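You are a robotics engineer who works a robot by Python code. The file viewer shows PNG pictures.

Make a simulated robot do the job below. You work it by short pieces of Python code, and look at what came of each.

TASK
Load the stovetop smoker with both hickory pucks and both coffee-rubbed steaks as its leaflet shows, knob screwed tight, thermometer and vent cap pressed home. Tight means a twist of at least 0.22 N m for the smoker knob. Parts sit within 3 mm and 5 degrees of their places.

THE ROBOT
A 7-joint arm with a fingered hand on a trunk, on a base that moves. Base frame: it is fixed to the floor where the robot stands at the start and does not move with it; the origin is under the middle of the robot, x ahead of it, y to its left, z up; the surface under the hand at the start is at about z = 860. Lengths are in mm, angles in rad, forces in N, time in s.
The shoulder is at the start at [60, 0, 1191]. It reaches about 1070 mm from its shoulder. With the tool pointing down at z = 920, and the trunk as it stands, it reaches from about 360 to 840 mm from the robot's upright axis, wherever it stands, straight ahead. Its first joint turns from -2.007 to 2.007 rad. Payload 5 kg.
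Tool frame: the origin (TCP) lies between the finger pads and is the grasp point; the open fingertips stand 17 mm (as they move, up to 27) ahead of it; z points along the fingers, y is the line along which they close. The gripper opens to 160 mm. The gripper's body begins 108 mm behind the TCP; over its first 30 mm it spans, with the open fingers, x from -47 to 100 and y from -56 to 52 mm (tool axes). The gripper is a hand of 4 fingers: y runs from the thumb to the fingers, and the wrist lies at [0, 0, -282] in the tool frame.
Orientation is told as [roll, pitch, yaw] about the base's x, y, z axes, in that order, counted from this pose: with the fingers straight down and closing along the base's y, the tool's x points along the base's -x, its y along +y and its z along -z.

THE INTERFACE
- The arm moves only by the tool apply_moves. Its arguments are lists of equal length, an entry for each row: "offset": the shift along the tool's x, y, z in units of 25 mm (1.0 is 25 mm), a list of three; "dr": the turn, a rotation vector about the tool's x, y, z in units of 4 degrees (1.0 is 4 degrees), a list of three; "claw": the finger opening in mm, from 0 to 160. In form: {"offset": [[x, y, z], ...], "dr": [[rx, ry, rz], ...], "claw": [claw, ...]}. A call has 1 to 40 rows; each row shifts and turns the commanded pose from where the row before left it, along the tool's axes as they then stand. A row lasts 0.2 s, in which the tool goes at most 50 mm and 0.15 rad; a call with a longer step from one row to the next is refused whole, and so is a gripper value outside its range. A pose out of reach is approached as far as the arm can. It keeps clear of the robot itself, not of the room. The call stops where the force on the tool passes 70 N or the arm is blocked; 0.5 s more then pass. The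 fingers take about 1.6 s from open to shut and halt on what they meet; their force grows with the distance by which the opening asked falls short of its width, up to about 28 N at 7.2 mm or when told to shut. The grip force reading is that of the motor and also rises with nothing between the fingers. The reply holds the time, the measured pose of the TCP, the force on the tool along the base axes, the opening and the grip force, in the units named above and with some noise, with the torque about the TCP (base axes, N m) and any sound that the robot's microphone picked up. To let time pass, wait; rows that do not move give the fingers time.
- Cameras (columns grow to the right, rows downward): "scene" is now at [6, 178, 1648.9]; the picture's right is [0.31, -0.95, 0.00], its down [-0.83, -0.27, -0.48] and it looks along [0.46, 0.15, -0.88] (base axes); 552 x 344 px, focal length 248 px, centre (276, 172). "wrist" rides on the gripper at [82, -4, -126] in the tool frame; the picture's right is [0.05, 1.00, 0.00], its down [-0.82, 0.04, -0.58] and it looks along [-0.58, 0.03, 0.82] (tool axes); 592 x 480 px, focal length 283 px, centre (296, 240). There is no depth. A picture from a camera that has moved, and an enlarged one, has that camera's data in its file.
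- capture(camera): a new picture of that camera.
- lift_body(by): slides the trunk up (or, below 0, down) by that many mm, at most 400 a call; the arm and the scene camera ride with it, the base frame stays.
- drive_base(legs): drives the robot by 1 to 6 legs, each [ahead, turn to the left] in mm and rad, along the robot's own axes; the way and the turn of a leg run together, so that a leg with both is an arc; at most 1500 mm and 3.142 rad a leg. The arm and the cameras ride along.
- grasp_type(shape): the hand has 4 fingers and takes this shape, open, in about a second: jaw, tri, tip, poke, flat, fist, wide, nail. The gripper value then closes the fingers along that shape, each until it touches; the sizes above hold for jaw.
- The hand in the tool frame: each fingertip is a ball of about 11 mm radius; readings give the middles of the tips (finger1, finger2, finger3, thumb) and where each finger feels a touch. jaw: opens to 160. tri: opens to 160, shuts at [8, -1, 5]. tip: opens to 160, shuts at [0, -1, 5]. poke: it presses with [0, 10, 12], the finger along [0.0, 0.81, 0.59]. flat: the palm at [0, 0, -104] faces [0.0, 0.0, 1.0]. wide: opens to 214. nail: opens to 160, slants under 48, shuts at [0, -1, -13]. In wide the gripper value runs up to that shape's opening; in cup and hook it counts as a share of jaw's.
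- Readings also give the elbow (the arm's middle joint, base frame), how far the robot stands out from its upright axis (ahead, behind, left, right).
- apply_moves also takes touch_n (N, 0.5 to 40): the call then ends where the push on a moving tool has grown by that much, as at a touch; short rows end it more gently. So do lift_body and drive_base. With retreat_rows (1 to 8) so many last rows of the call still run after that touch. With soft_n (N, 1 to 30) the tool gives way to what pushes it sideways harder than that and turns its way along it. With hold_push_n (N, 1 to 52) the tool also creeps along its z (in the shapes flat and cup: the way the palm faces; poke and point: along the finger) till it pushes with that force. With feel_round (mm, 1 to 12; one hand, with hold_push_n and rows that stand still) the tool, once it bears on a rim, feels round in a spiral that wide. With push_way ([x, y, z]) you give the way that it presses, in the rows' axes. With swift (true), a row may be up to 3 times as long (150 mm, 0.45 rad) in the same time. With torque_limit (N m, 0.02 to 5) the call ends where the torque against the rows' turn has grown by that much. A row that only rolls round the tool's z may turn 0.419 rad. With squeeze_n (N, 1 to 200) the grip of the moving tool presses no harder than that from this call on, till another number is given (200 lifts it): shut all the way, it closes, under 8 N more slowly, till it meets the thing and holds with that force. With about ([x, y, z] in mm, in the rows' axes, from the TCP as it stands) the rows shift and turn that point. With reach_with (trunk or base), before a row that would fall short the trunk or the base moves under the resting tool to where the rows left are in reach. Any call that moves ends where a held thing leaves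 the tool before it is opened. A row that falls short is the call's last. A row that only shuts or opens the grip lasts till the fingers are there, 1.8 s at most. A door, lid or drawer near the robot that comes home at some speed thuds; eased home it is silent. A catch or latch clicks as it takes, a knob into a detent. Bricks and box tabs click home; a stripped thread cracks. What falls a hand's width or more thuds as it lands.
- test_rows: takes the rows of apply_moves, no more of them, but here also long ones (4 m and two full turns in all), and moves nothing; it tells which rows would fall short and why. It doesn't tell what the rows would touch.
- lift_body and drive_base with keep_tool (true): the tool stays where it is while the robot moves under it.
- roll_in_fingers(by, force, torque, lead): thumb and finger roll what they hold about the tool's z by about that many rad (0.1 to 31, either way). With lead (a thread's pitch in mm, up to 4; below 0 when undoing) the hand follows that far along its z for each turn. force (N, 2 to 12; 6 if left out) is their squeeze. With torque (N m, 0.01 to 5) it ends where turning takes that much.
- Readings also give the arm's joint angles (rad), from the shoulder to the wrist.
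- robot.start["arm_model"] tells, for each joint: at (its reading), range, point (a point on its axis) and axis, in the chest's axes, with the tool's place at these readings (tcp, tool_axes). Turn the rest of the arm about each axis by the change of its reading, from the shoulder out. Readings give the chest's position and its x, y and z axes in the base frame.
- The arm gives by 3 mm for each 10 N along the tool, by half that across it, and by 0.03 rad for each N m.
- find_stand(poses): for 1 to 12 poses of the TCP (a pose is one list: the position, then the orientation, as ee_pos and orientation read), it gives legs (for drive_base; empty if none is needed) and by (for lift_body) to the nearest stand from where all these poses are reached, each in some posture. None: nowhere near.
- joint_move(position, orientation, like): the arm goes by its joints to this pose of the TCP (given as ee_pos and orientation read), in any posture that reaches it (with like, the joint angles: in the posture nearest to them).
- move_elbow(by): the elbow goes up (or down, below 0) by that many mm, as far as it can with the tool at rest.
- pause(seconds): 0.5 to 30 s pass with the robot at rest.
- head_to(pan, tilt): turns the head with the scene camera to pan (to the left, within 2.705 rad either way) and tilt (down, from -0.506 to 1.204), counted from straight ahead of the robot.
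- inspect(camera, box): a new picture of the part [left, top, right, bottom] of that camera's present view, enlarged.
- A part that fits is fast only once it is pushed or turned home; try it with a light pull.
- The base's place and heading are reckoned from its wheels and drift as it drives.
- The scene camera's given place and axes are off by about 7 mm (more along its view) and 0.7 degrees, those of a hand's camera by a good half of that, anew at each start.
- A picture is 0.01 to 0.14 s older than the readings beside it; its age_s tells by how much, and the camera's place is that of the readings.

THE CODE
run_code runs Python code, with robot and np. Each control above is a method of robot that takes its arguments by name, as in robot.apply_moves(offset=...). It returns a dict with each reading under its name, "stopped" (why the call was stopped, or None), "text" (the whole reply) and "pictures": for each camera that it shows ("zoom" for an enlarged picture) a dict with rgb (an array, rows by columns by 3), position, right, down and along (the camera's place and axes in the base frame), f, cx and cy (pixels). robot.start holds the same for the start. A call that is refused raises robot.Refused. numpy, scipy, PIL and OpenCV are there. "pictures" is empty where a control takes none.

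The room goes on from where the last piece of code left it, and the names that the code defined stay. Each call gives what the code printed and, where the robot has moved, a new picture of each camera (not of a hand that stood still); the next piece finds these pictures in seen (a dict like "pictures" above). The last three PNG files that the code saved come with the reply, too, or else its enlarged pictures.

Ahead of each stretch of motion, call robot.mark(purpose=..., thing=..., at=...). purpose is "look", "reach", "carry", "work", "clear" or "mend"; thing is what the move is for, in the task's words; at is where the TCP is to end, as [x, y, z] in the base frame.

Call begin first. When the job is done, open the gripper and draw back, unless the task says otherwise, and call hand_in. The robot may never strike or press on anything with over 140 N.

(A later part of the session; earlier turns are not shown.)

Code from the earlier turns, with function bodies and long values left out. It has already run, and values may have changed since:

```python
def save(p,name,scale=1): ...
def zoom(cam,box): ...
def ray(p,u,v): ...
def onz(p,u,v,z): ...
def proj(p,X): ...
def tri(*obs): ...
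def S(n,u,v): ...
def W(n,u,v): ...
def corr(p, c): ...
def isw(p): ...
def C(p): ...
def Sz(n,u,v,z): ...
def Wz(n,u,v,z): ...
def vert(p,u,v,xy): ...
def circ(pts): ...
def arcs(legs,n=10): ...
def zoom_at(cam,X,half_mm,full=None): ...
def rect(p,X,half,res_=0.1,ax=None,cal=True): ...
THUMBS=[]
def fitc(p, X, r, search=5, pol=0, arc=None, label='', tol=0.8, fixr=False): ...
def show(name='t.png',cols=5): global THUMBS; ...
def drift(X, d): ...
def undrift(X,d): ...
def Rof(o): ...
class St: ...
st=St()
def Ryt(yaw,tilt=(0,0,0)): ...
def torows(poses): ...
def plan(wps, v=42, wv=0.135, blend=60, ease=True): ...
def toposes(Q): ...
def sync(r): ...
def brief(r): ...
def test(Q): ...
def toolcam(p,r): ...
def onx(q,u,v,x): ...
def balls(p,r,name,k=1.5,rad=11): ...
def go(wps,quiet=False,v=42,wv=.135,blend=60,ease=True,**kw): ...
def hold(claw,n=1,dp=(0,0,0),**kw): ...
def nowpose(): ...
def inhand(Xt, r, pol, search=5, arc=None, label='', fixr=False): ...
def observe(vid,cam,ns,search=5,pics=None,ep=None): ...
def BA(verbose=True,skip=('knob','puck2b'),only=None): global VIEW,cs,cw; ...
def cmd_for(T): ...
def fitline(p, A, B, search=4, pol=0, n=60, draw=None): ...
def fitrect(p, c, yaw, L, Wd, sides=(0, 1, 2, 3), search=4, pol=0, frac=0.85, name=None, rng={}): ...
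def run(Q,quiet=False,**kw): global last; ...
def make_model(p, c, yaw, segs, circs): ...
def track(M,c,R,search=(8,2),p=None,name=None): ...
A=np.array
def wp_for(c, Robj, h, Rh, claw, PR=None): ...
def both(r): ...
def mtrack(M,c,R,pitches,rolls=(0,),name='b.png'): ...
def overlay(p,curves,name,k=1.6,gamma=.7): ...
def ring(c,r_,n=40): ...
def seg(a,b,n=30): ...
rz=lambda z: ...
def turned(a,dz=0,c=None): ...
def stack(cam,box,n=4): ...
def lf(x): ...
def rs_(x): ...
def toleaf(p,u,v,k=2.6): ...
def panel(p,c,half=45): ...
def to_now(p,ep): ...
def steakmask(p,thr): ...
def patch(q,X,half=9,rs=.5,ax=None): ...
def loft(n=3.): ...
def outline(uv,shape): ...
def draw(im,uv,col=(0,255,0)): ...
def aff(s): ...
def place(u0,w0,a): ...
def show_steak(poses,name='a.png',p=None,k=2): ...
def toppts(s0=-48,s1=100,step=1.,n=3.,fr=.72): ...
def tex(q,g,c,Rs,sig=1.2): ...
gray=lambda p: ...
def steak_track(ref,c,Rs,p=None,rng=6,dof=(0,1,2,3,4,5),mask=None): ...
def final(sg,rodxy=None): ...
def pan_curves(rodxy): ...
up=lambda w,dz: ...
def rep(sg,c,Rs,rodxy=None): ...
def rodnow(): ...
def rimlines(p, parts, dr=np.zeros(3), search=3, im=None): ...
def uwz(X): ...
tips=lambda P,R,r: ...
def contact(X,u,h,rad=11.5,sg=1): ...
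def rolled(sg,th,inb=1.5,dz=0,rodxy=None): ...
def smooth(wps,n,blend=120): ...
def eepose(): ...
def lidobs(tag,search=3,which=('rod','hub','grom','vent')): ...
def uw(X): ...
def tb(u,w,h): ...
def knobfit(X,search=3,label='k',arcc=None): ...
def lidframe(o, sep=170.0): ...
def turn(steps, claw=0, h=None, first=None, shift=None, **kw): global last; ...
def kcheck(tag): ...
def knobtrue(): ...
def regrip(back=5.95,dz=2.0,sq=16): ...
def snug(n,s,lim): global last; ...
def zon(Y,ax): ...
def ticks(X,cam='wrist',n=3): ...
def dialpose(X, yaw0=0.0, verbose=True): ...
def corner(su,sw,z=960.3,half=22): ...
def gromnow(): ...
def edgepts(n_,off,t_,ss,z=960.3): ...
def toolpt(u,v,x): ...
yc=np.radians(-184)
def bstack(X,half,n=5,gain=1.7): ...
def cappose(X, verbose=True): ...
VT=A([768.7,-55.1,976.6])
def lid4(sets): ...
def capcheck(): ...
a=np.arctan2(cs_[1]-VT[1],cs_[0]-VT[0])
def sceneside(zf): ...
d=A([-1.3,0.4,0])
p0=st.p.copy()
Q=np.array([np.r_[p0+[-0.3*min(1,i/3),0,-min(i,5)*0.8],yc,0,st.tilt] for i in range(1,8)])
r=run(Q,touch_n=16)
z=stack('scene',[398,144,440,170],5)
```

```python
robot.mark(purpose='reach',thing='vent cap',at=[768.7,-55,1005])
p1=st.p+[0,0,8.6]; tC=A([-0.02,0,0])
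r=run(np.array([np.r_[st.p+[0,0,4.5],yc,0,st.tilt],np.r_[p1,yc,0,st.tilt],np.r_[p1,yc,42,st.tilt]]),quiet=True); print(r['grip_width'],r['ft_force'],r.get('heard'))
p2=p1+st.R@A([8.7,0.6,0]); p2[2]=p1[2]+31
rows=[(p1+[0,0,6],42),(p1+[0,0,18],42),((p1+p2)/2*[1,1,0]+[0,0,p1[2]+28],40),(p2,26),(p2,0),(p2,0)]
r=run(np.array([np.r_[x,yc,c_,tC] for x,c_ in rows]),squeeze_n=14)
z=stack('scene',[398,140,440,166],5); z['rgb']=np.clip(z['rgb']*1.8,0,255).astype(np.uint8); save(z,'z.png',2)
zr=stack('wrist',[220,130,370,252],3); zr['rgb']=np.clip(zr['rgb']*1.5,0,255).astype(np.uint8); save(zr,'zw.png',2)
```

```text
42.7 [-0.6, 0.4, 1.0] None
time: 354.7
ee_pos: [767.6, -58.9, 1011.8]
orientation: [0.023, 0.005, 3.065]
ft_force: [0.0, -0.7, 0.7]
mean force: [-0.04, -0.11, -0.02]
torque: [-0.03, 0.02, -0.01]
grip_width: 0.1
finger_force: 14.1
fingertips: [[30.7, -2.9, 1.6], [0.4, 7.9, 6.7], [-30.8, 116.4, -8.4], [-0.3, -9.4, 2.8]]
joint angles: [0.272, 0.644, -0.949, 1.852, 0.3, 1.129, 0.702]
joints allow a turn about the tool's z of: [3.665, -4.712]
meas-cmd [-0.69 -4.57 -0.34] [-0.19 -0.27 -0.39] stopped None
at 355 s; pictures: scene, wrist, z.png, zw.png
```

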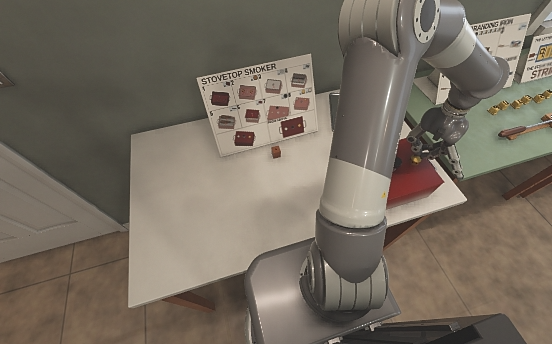

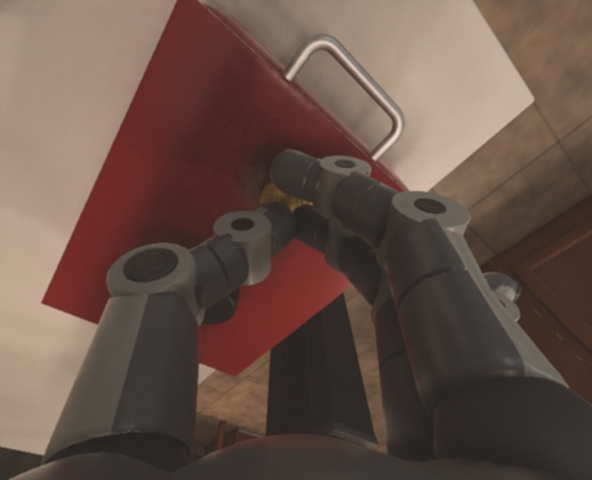

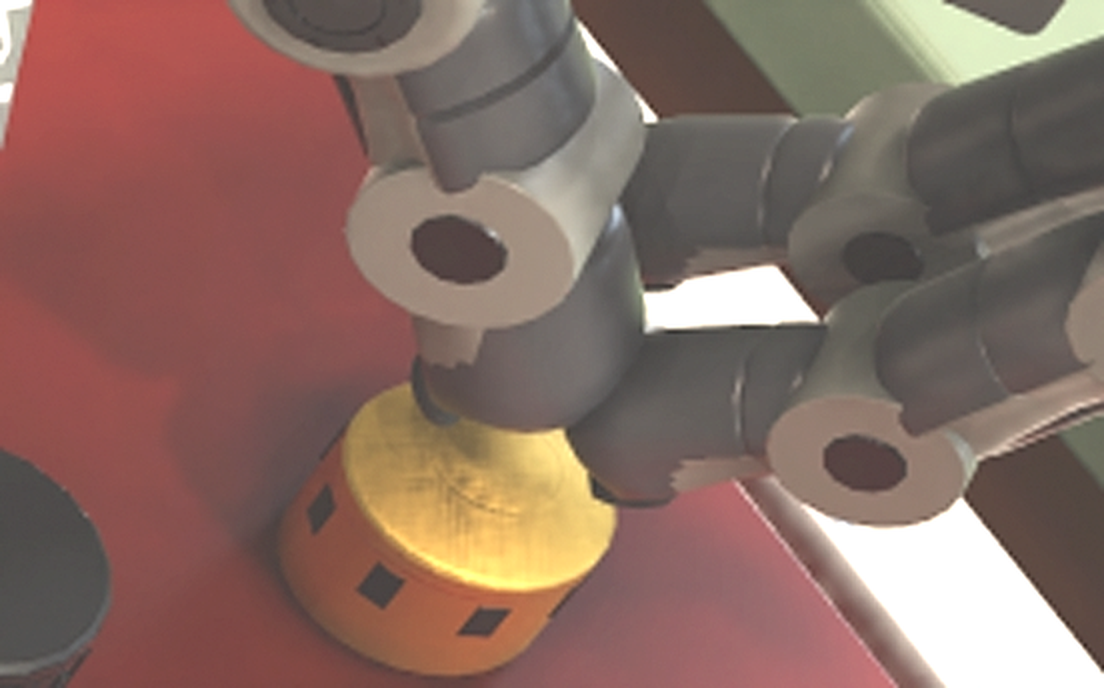

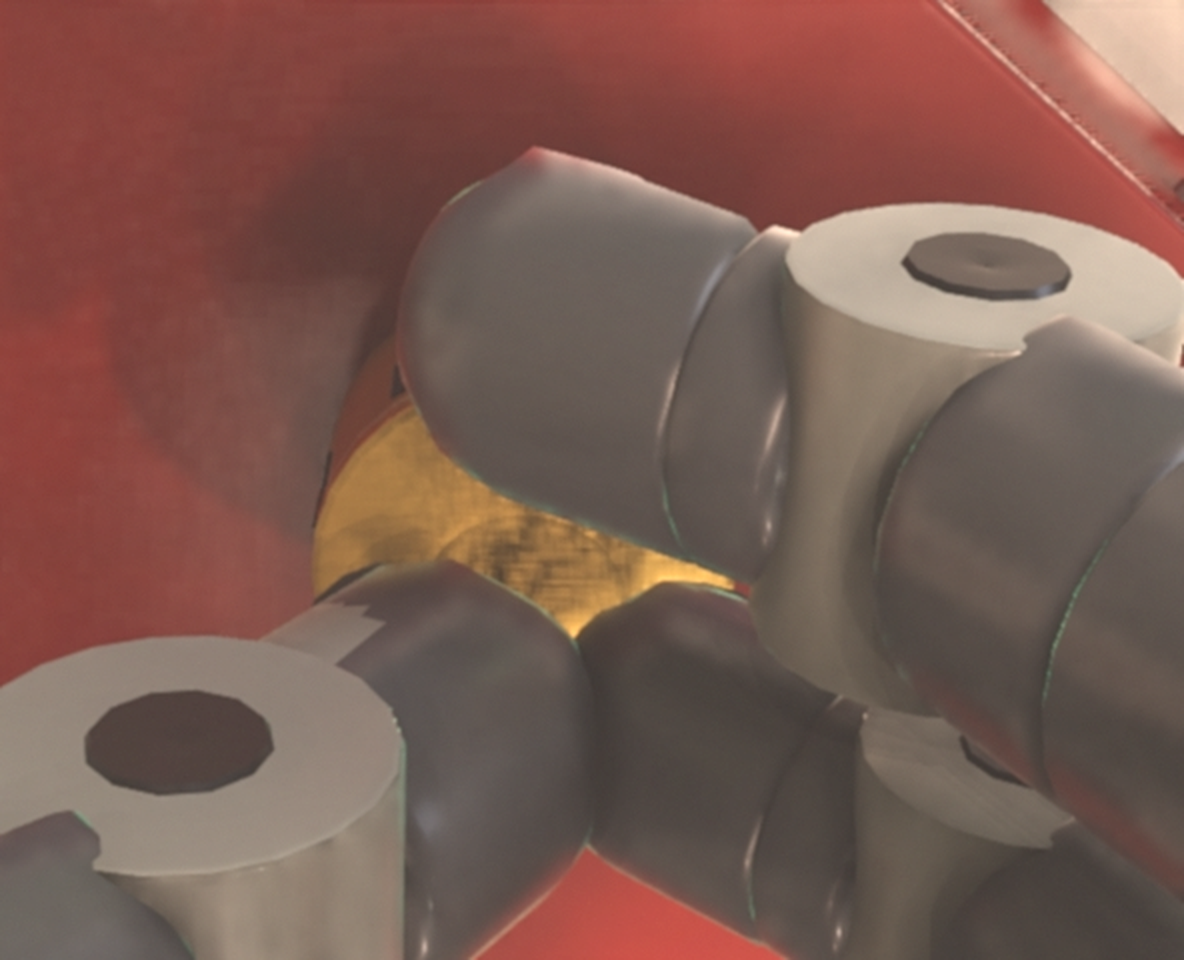

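```python
def capheight():
    z=stack('scene',[398,140,440,166],6); z['rgb']=np.clip(z['rgb']*1.6,0,255).astype(np.uint8); save(z,'z.png',2); cs_=C(z)['position']
    Y2,d2,_=fitc(z,np.r_[VT[:2],961.5],16.5,3,0,arc=(a,1.2),label='cap foot',fixr=True)
    Yk,dk,_=fitc(zoom_at('scene',A([703.7,0.3,1003.5]),24),A([703.7,0.3,1003.5]),17.4,3,0,arc=(a+np.pi,1.0),label='knob',fixr=True)
    d=Y2-cs_; t=((A([768.87,-55.3])-cs_[:2])@d[:2])/(d[:2]@d[:2]); print('cap foot',cs_+t*d,'knob ref',Yk)
THUMBS.clear(); capheight()
robot.mark(purpose='work',thing='vent cap',at=[768.7,-55.5,1002])
p0=st.p.copy(); d=A([0.7,2.4,0])
zs_=np.cumsum([1.5,2,2,2]+[1.2]*10)
Q=np.array([np.r_[p0+d*min(1,(i+1)/2)+A([0,0,-z_]),yc,0,st.tilt] for i,z_ in enumerate(zs_)]); Q=np.vstack([Q,Q[-1],Q[-1]]); print(zs_[-1])
r=run(Q,touch_n=30)
capheight(); show('t.png')
```

```text
cap foot [768.78 -55.73 961.85] knob ref [ 704.3     0.01 1003.5 ]
19.499999999999993
time: 358.1
ee_pos: [769.2, -55.1, 1003.0]
orientation: [0.026, 0.007, 3.066]
ft_force: [-1.1, -0.6, 24.8]
mean force: [-0.42, 0.34, 23.63]
torque: [-0.06, 0.05, -0.01]
grip_width: 0.1
finger_force: 13.8
fingertips: [[30.0, -2.6, 2.1], [0.2, 8.0, 4.7], [-30.4, 94.7, 5.0], [-0.3, -9.4, 2.8]]
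touch: [-, [-1.9, 4.3, 11.3], -, -]
joint angles: [0.272, 0.66, -0.939, 1.857, 0.323, 1.107, 0.707]
joints allow a turn about the tool's z of: [3.665, -4.712]
heard: snap
meas-cmd [ 0.21 -3.17 10.36] [-0.37 -0.38 -0.33] stopped None
cap foot [768.2  -58.46 961.16] knob ref [ 704.28   -0.19 1003.5 ]
at 358 s; pictures: scene, wrist, z.png, t.png
```

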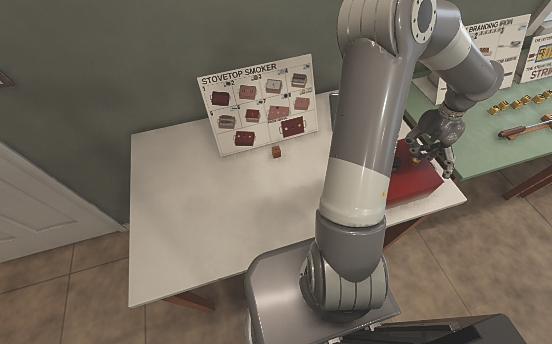

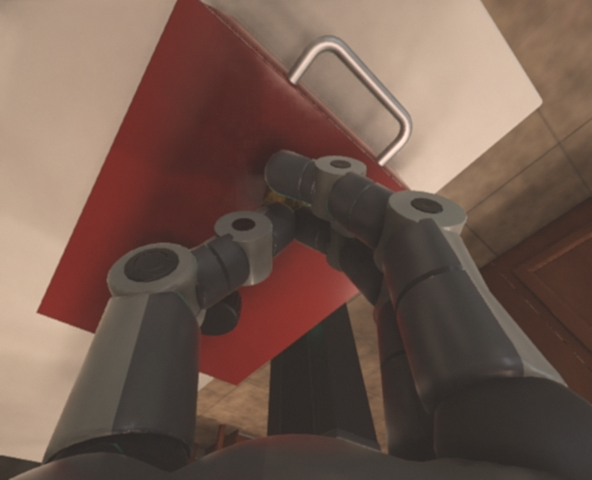

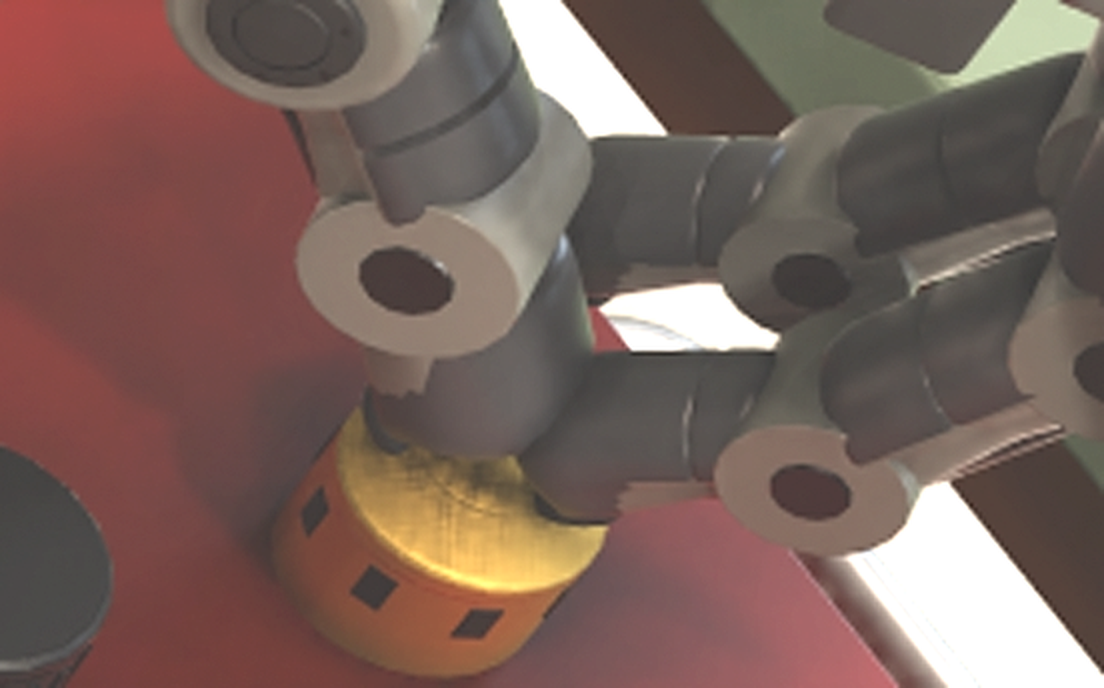

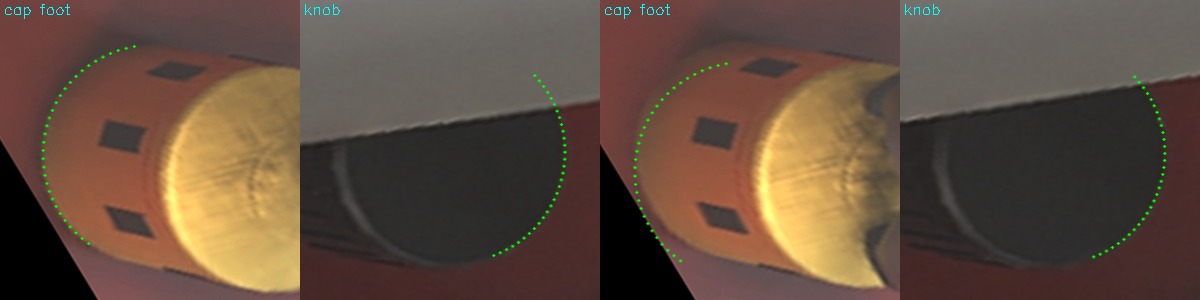

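```python
robot.mark(purpose='work',thing='vent cap',at=[760,-55.3,982.5])
tC=A([-0.025,0,0]); pg=A([759.8,-53.3,982.6]); p0=st.p.copy()
rows=[(p0+[0,0,8],0),(np.r_[p0[:2],1009],0),(np.r_[(p0[:2]+pg[:2])/2,1012],22),(np.r_[pg[:2],1012],44),(np.r_[pg[:2],1012],46)]
r=run(np.array([np.r_[x,yc,c_,tC] for x,c_ in rows]),quiet=True); print(r['grip_width'],r['ee_pos'])
if r['grip_width']>41:
    r=go([(pg,yc,44,tC)],v=14,touch_n=5)
    if not r['stopped']:
        r=hold(0,5,squeeze_n=17)
```

```text
47.0 [759.2, -56.1, 1012.7]
time: 361.4
ee_pos: [759.2, -56.5, 982.7]
orientation: [0.028, -0.003, 3.065]
ft_force: [0.5, 0.6, -1.2]
torque: [-0.03, 0.02, -0.03]
grip_width: 45.1
finger_force: 0.1
fingertips: [[30.1, 32.6, 6.7], [0.5, 33.1, 5.5], [-29.6, 121.7, -12.3], [-0.5, -34.8, 4.5]]
joint angles: [0.283, 0.674, -0.92, 1.894, 0.356, 1.061, 0.698]
joints allow a turn about the tool's z of: [3.665, -4.712]
meas-cmd [-0.6 -3.2  0.1] [-0.16  0.18 -0.39] stopped None
time: 363.9
ee_pos: [758.7, -56.3, 982.7]
orientation: [0.028, -0.003, 3.065]
ft_force: [0.4, -0.6, 0.1]
mean force: [-0.03, -0.23, -0.03]
torque: [0.01, 0.03, -0.02]
grip_width: 22.1
finger_force: 12.8
fingertips: [[29.9, 10.7, 6.1], [-0.2, 21.2, 5.6], [-30.0, 118.8, -10.3], [0.1, -28.1, 2.9]]
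touch: [[22.6, 5.4, 4.2], [3.0, 13.0, 5.1], -, [4.2, -18.3, 4.1]]
joint angles: [0.281, 0.672, -0.92, 1.895, 0.358, 1.059, 0.7]
joints allow a turn about the tool's z of: [3.665, -4.712]
meas-cmd [-1.1 -3.   0.1] [-0.16  0.18 -0.39] stopped None
at 364 s; pictures: scene, wrist
```

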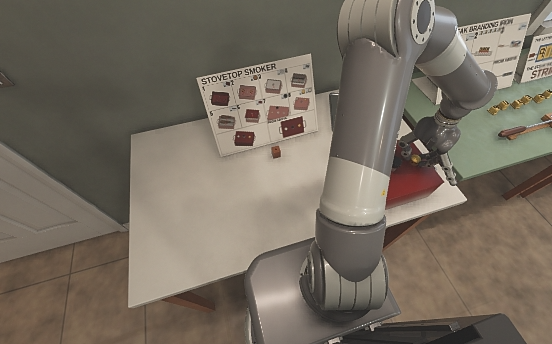

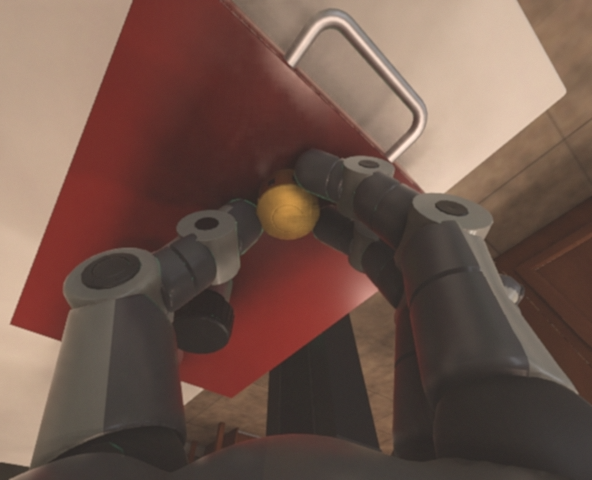

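```python
p0=st.p.copy()
r=run(np.array([np.r_[p0+[0,0,z_],yc,0,st.tilt] for z_ in (0.8,1.5,2.0,2.0,2.0,2.0)]))
z=stack('scene',[398,140,440,166],5); z['rgb']=np.clip(z['rgb']*1.8,0,255).astype(np.uint8); save(z,'z.png',2)
```

```text
time: 365.4
ee_pos: [758.7, -56.2, 982.8]
orientation: [0.029, -0.005, 3.064]
ft_force: [1.1, 1.1, -3.0]
mean force: [1.5, 1.03, -3.12]
torque: [-0.03, 0.05, -0.06]
grip_width: 21.2
finger_force: 16.7
fingertips: [[30.3, 9.1, 5.9], [-0.6, 20.0, 6.0], [-29.8, 96.0, 3.8], [-0.4, -27.5, 2.6]]
touch: [[22.5, 5.8, 5.1], [2.8, 12.8, 4.8], -, [2.0, -16.7, 4.5]]
joint angles: [0.279, 0.672, -0.922, 1.895, 0.356, 1.061, 0.702]
joints allow a turn about the tool's z of: [3.665, -4.712]
meas-cmd [-1.1 -2.9 -1.8] [-0.21  0.3  -0.45] stopped None
at 365 s; pictures: scene, wrist, z.png
```

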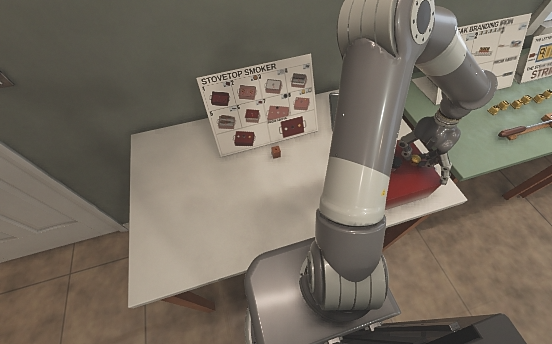

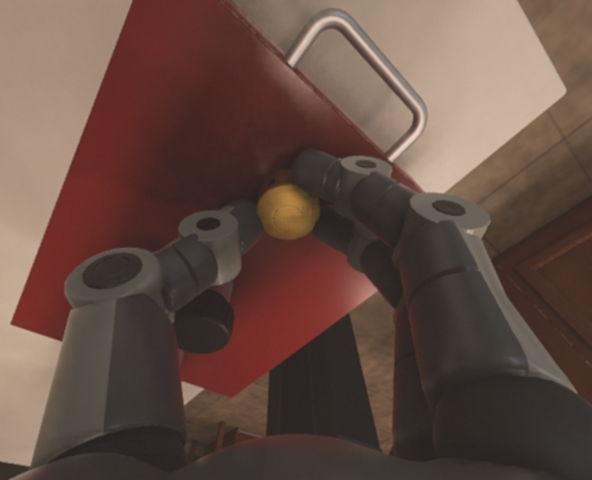

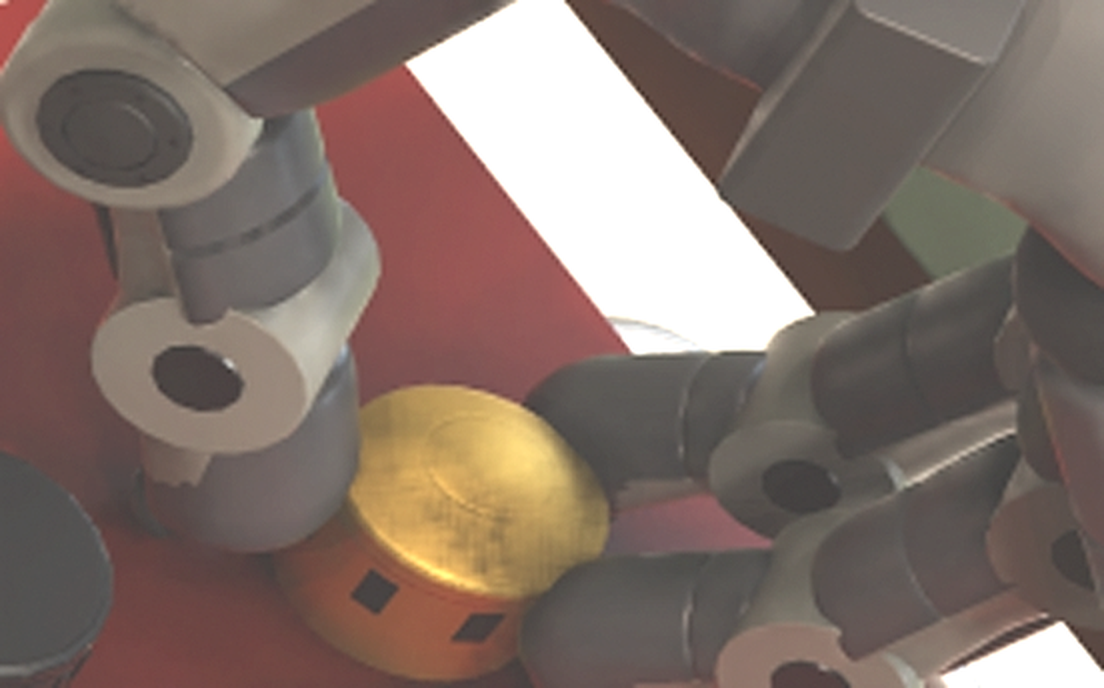

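```python
robot.mark(purpose='clear',thing='vent cap',at=[545,300,1110])
r=hold(46,1,quiet=True); print(r['grip_width'])
p0=st.p.copy()
Q=plan([(p0+[0,0,85],yc,56,tC),([660,120,1105],yc+0.15,120,[0,0,0]),([545,300,1110],yc+0.35,160,[0,0,0])],blend=45); test(Q)
if r['grip_width']>41: r=run(Q)
zs=stack('scene',[328,132,452,222],4); save(zs,'zs.png',2)
zt2=stack('scene',[356,146,430,192],4); save(zt2,'zs2.png',2)
```

```text
47.1
14 every row is in reach
fingertips at the last pose, as now bent (base frame): [[586.0, 275.0, 1103.0], [557.0, 267.0, 1103.0], [552.0, 173.0, 1122.0], [538.0, 334.0, 1105.0]]
time: 370.1
ee_pos: [549.5, 301.0, 1109.2]
orientation: [0.003, -0.001, -2.866]
ft_force: [0.0, -0.3, 0.0]
torque: [0.01, -0.02, 0.03]
grip_width: 157.6
finger_force: 0.0
fingertips: [[29.7, 88.9, 5.4], [-0.3, 90.0, 5.6], [-29.8, 123.5, -14.8], [0.4, -88.9, 5.3]]
joint angles: [-0.892, 0.072, -1.026, 2.119, -0.246, 1.159, 1.656]
joints allow a turn about the tool's z of: [3.316, -4.712]
meas-cmd [ 4.5  1.  -0.8] [-0.18  0.01 -0.26] stopped None
at 370 s; pictures: scene, wrist, zs.png, zs2.png
```

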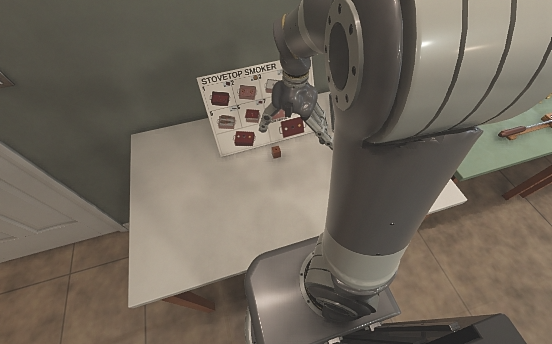

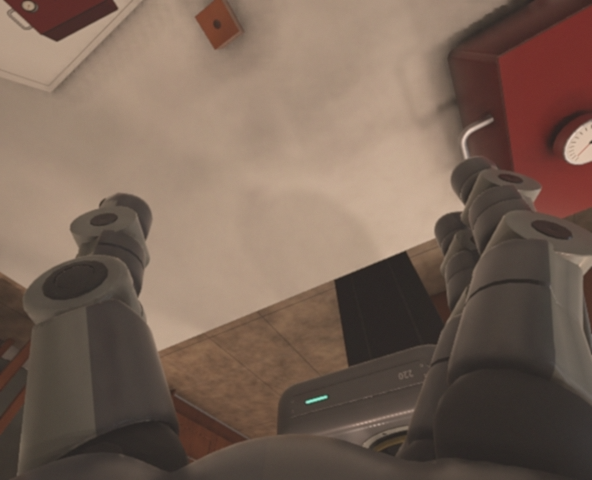

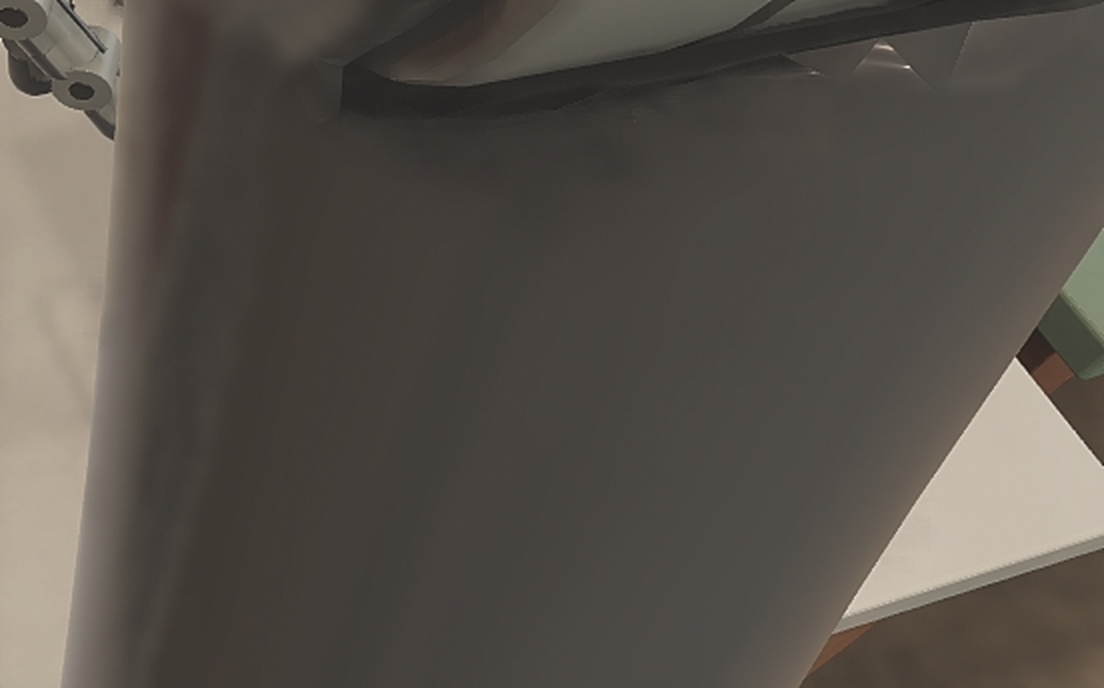

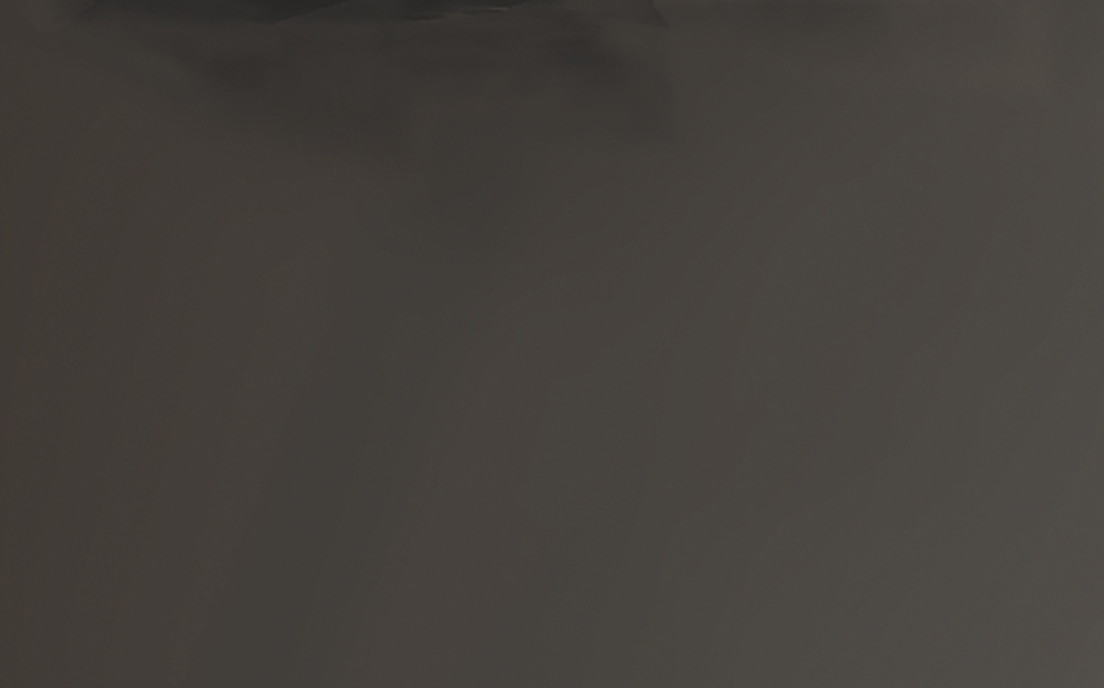

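```python
zw=stack('wrist',[420,0,592,220],4); zw['rgb']=np.clip(zw['rgb']*1.5,0,255).astype(np.uint8); save(zw,'zw.png',2)
robot.mark(purpose='clear',thing='smoker',at=[390,540,1050])
Q=plan([([390,540,1050],np.radians(-120),160,[0,0,0])]); test(Q); r=run(Q)
zs=stack('scene',[328,132,452,222],4); save(zs,'zs.png',2)
zt2=stack('scene',[356,146,430,192],4); save(zt2,'zs2.png',2)
```

```text
9 every row is in reach
fingertips at the last pose, as now bent (base frame): [[486.0, 521.0, 1042.0], [472.0, 495.0, 1042.0], [486.0, 452.0, 1063.0], [318.0, 585.0, 1043.0]]
time: 372.6
ee_pos: [393.4, 539.9, 1050.1]
orientation: [0.002, -0.008, -2.099]
ft_force: [-0.4, -0.1, 0.8]
torque: [-0.01, -0.02, -0.01]
grip_width: 159.1
finger_force: 0.0
fingertips: [[30.9, 91.2, 6.8], [0.2, 90.8, 4.9], [-29.8, 123.5, -14.8], [0.1, -93.1, 3.7]]
joint angles: [-0.972, 0.489, -0.658, 1.784, 0.031, 1.166, 1.234]
joints allow a turn about the tool's z of: [3.316, -4.712]
meas-cmd [ 3.4 -0.1  0.1] [-0.45  0.13 -0.26] stopped None
at 373 s; pictures: scene, wrist, zw.png, zs.png, zs2.png
```

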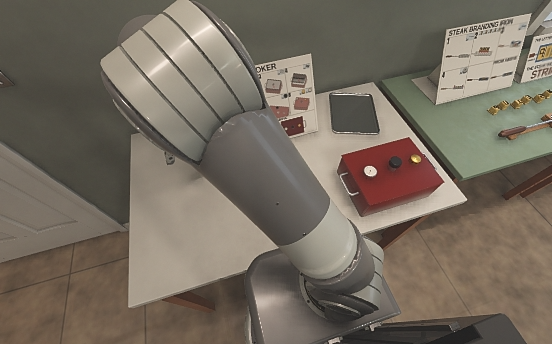

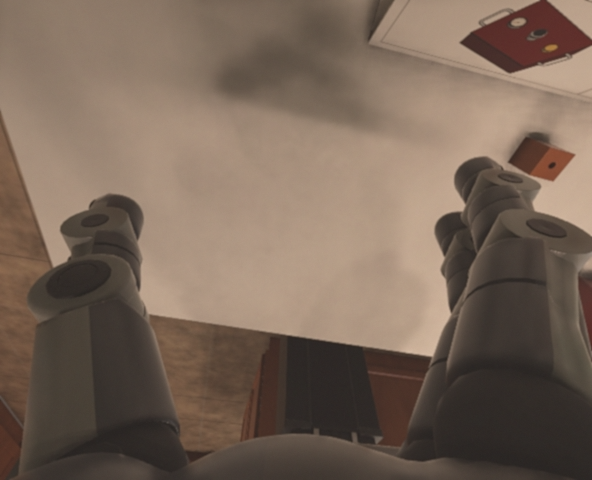

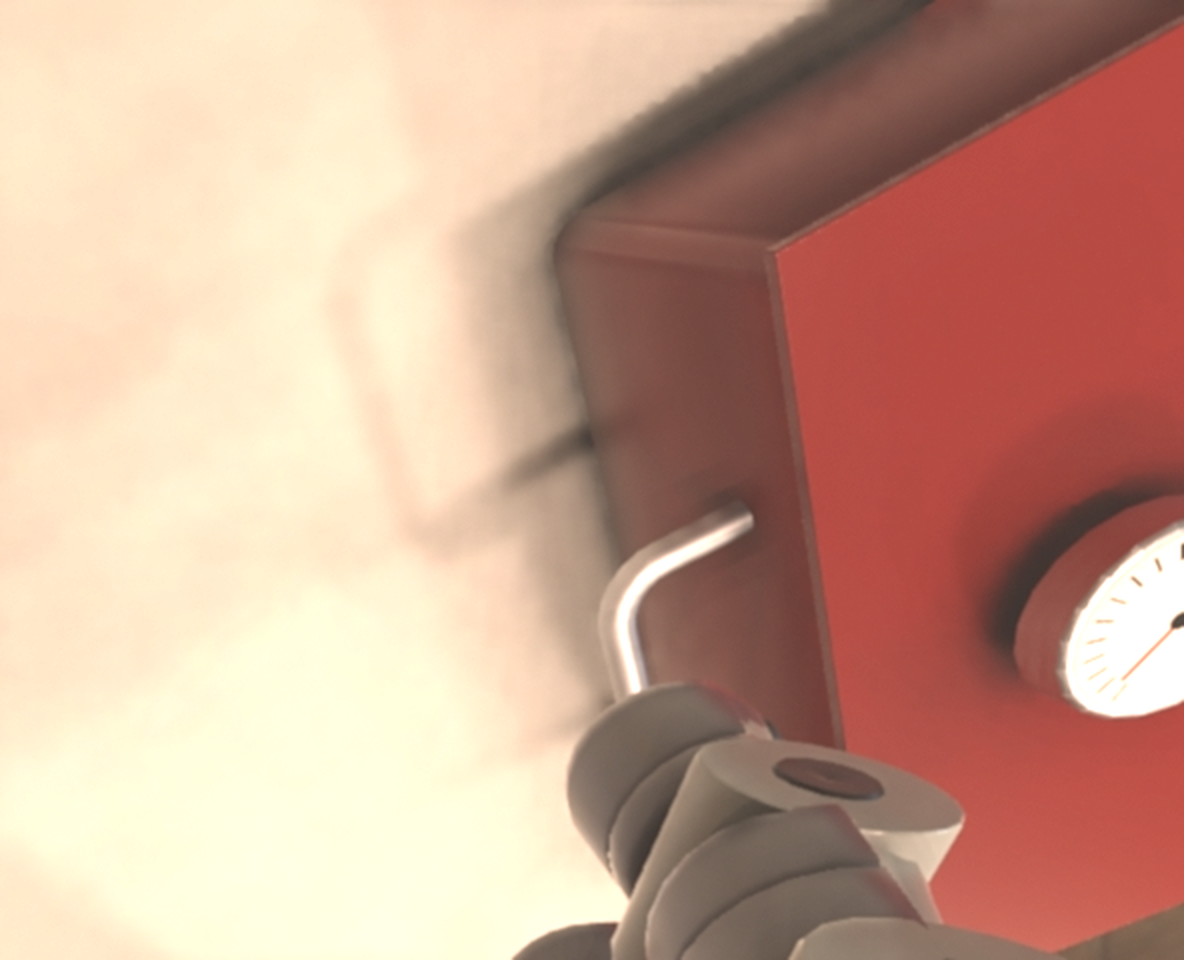

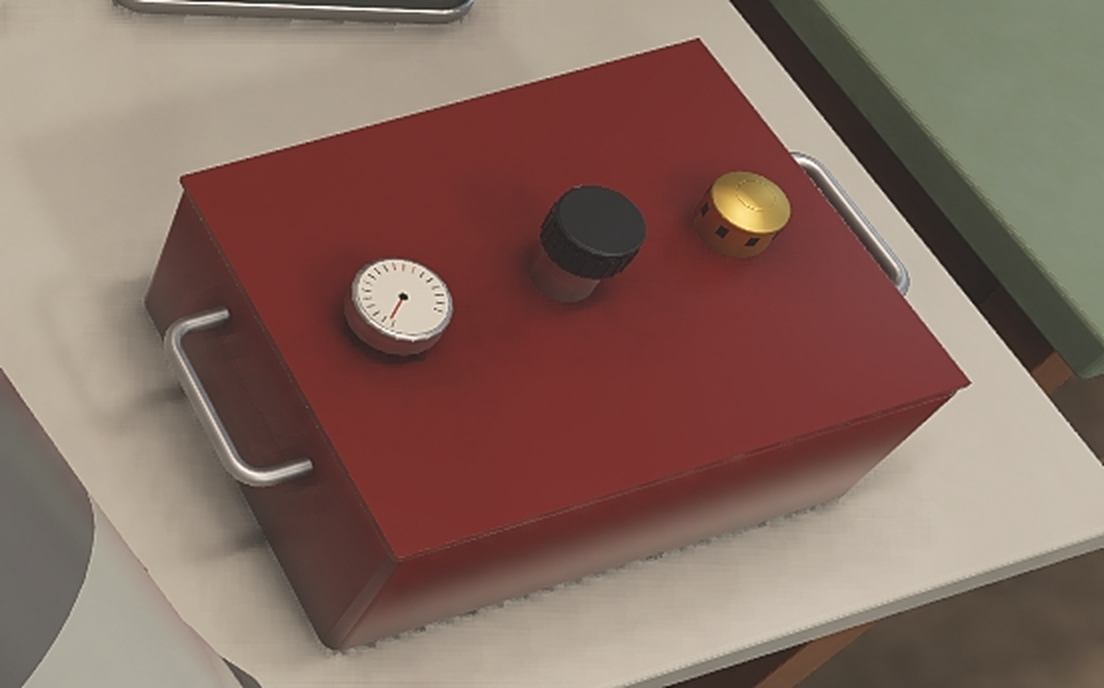

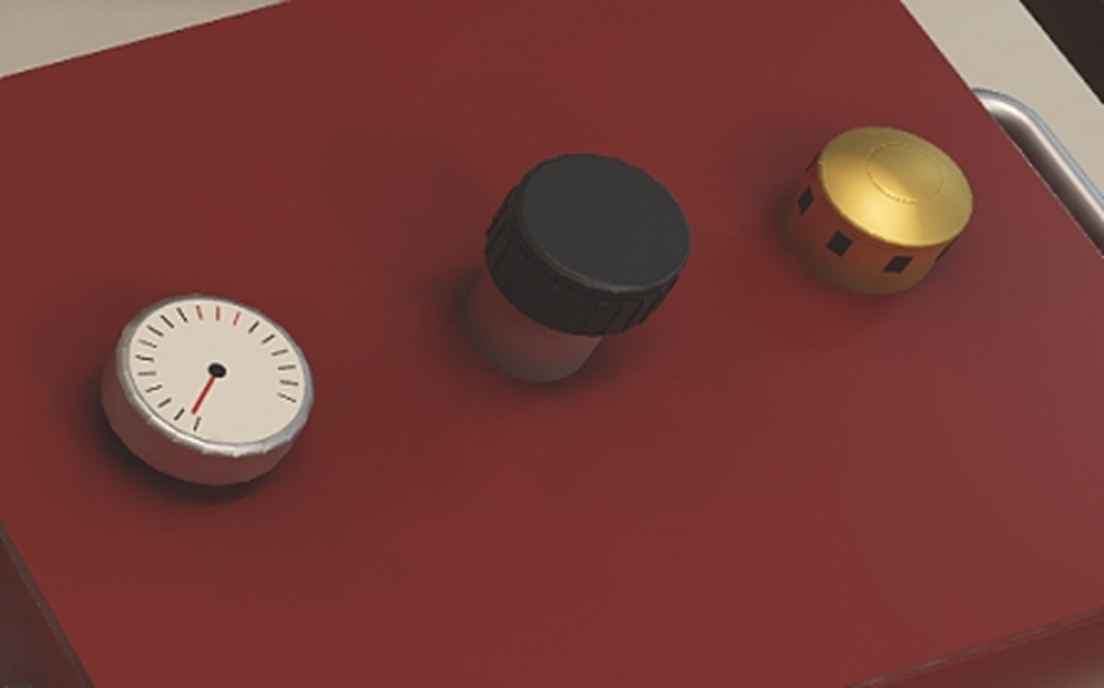

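```python
THUMBS.clear(); cs_=C(zt2)['position']
def onaxis(Y,ax):
    d=Y-cs_; t=((A(ax)-cs_[:2])@d[:2])/(d[:2]@d[:2]); X=cs_+t*d; return np.round(X,1),np.round(X[:2]-ax,1)
Yd,dd,_=fitc(zt2,A([640.2,56.25,982.9]),1.9,3,1,label='dot'); print('dial top',onaxis(Yd,A([640.2,56.25])))
Yc_,dc,_=fitc(zt2,A([768.7,-55.3,980.]),16.3,3,0,arc=(a+np.pi,1.4),label='cap edge'); print('cap edge',onaxis(Yc_,A([768.66,-55.27])),dc)
Yk,dk,_=fitc(zt2,A([703.9,0.2,1003.5]),17.4,3,0,arc=(a+np.pi,1.3),label='knob'); print('knob',onaxis(Yk,A([704.0,0.2])))
q=C(zt2); n0,n1=onz(q,217/2,370/2,982.5),onz(q,193/2,412/2,982.5); print('needle in pan frame',np.degrees(np.arctan2(*(n1-n0)[1::-1]))+41.25)
show('t.png')
```

```text
dial top (array([640.2,  56.4, 983.2]), array([0. , 0.1]))
cap edge (array([768.7, -55.1, 979.8]), array([0. , 0.1])) 32.65233074535909
knob (array([ 704. ,    0.3, 1002.9]), array([0. , 0.1]))
needle in pan frame 218.6058632061923
at 373 s; pictures: t.png
```

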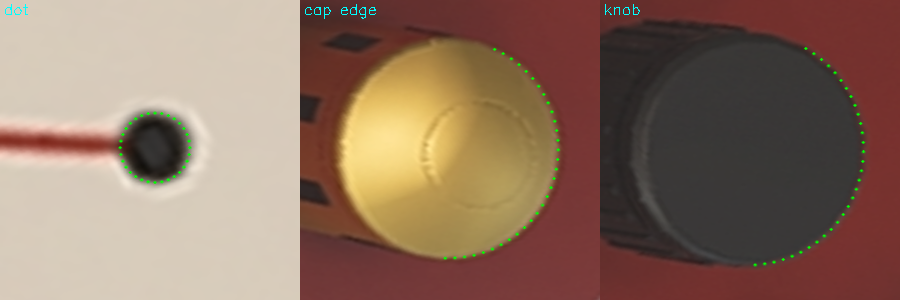

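Request:
hand_in()

```text
Handed in.
```

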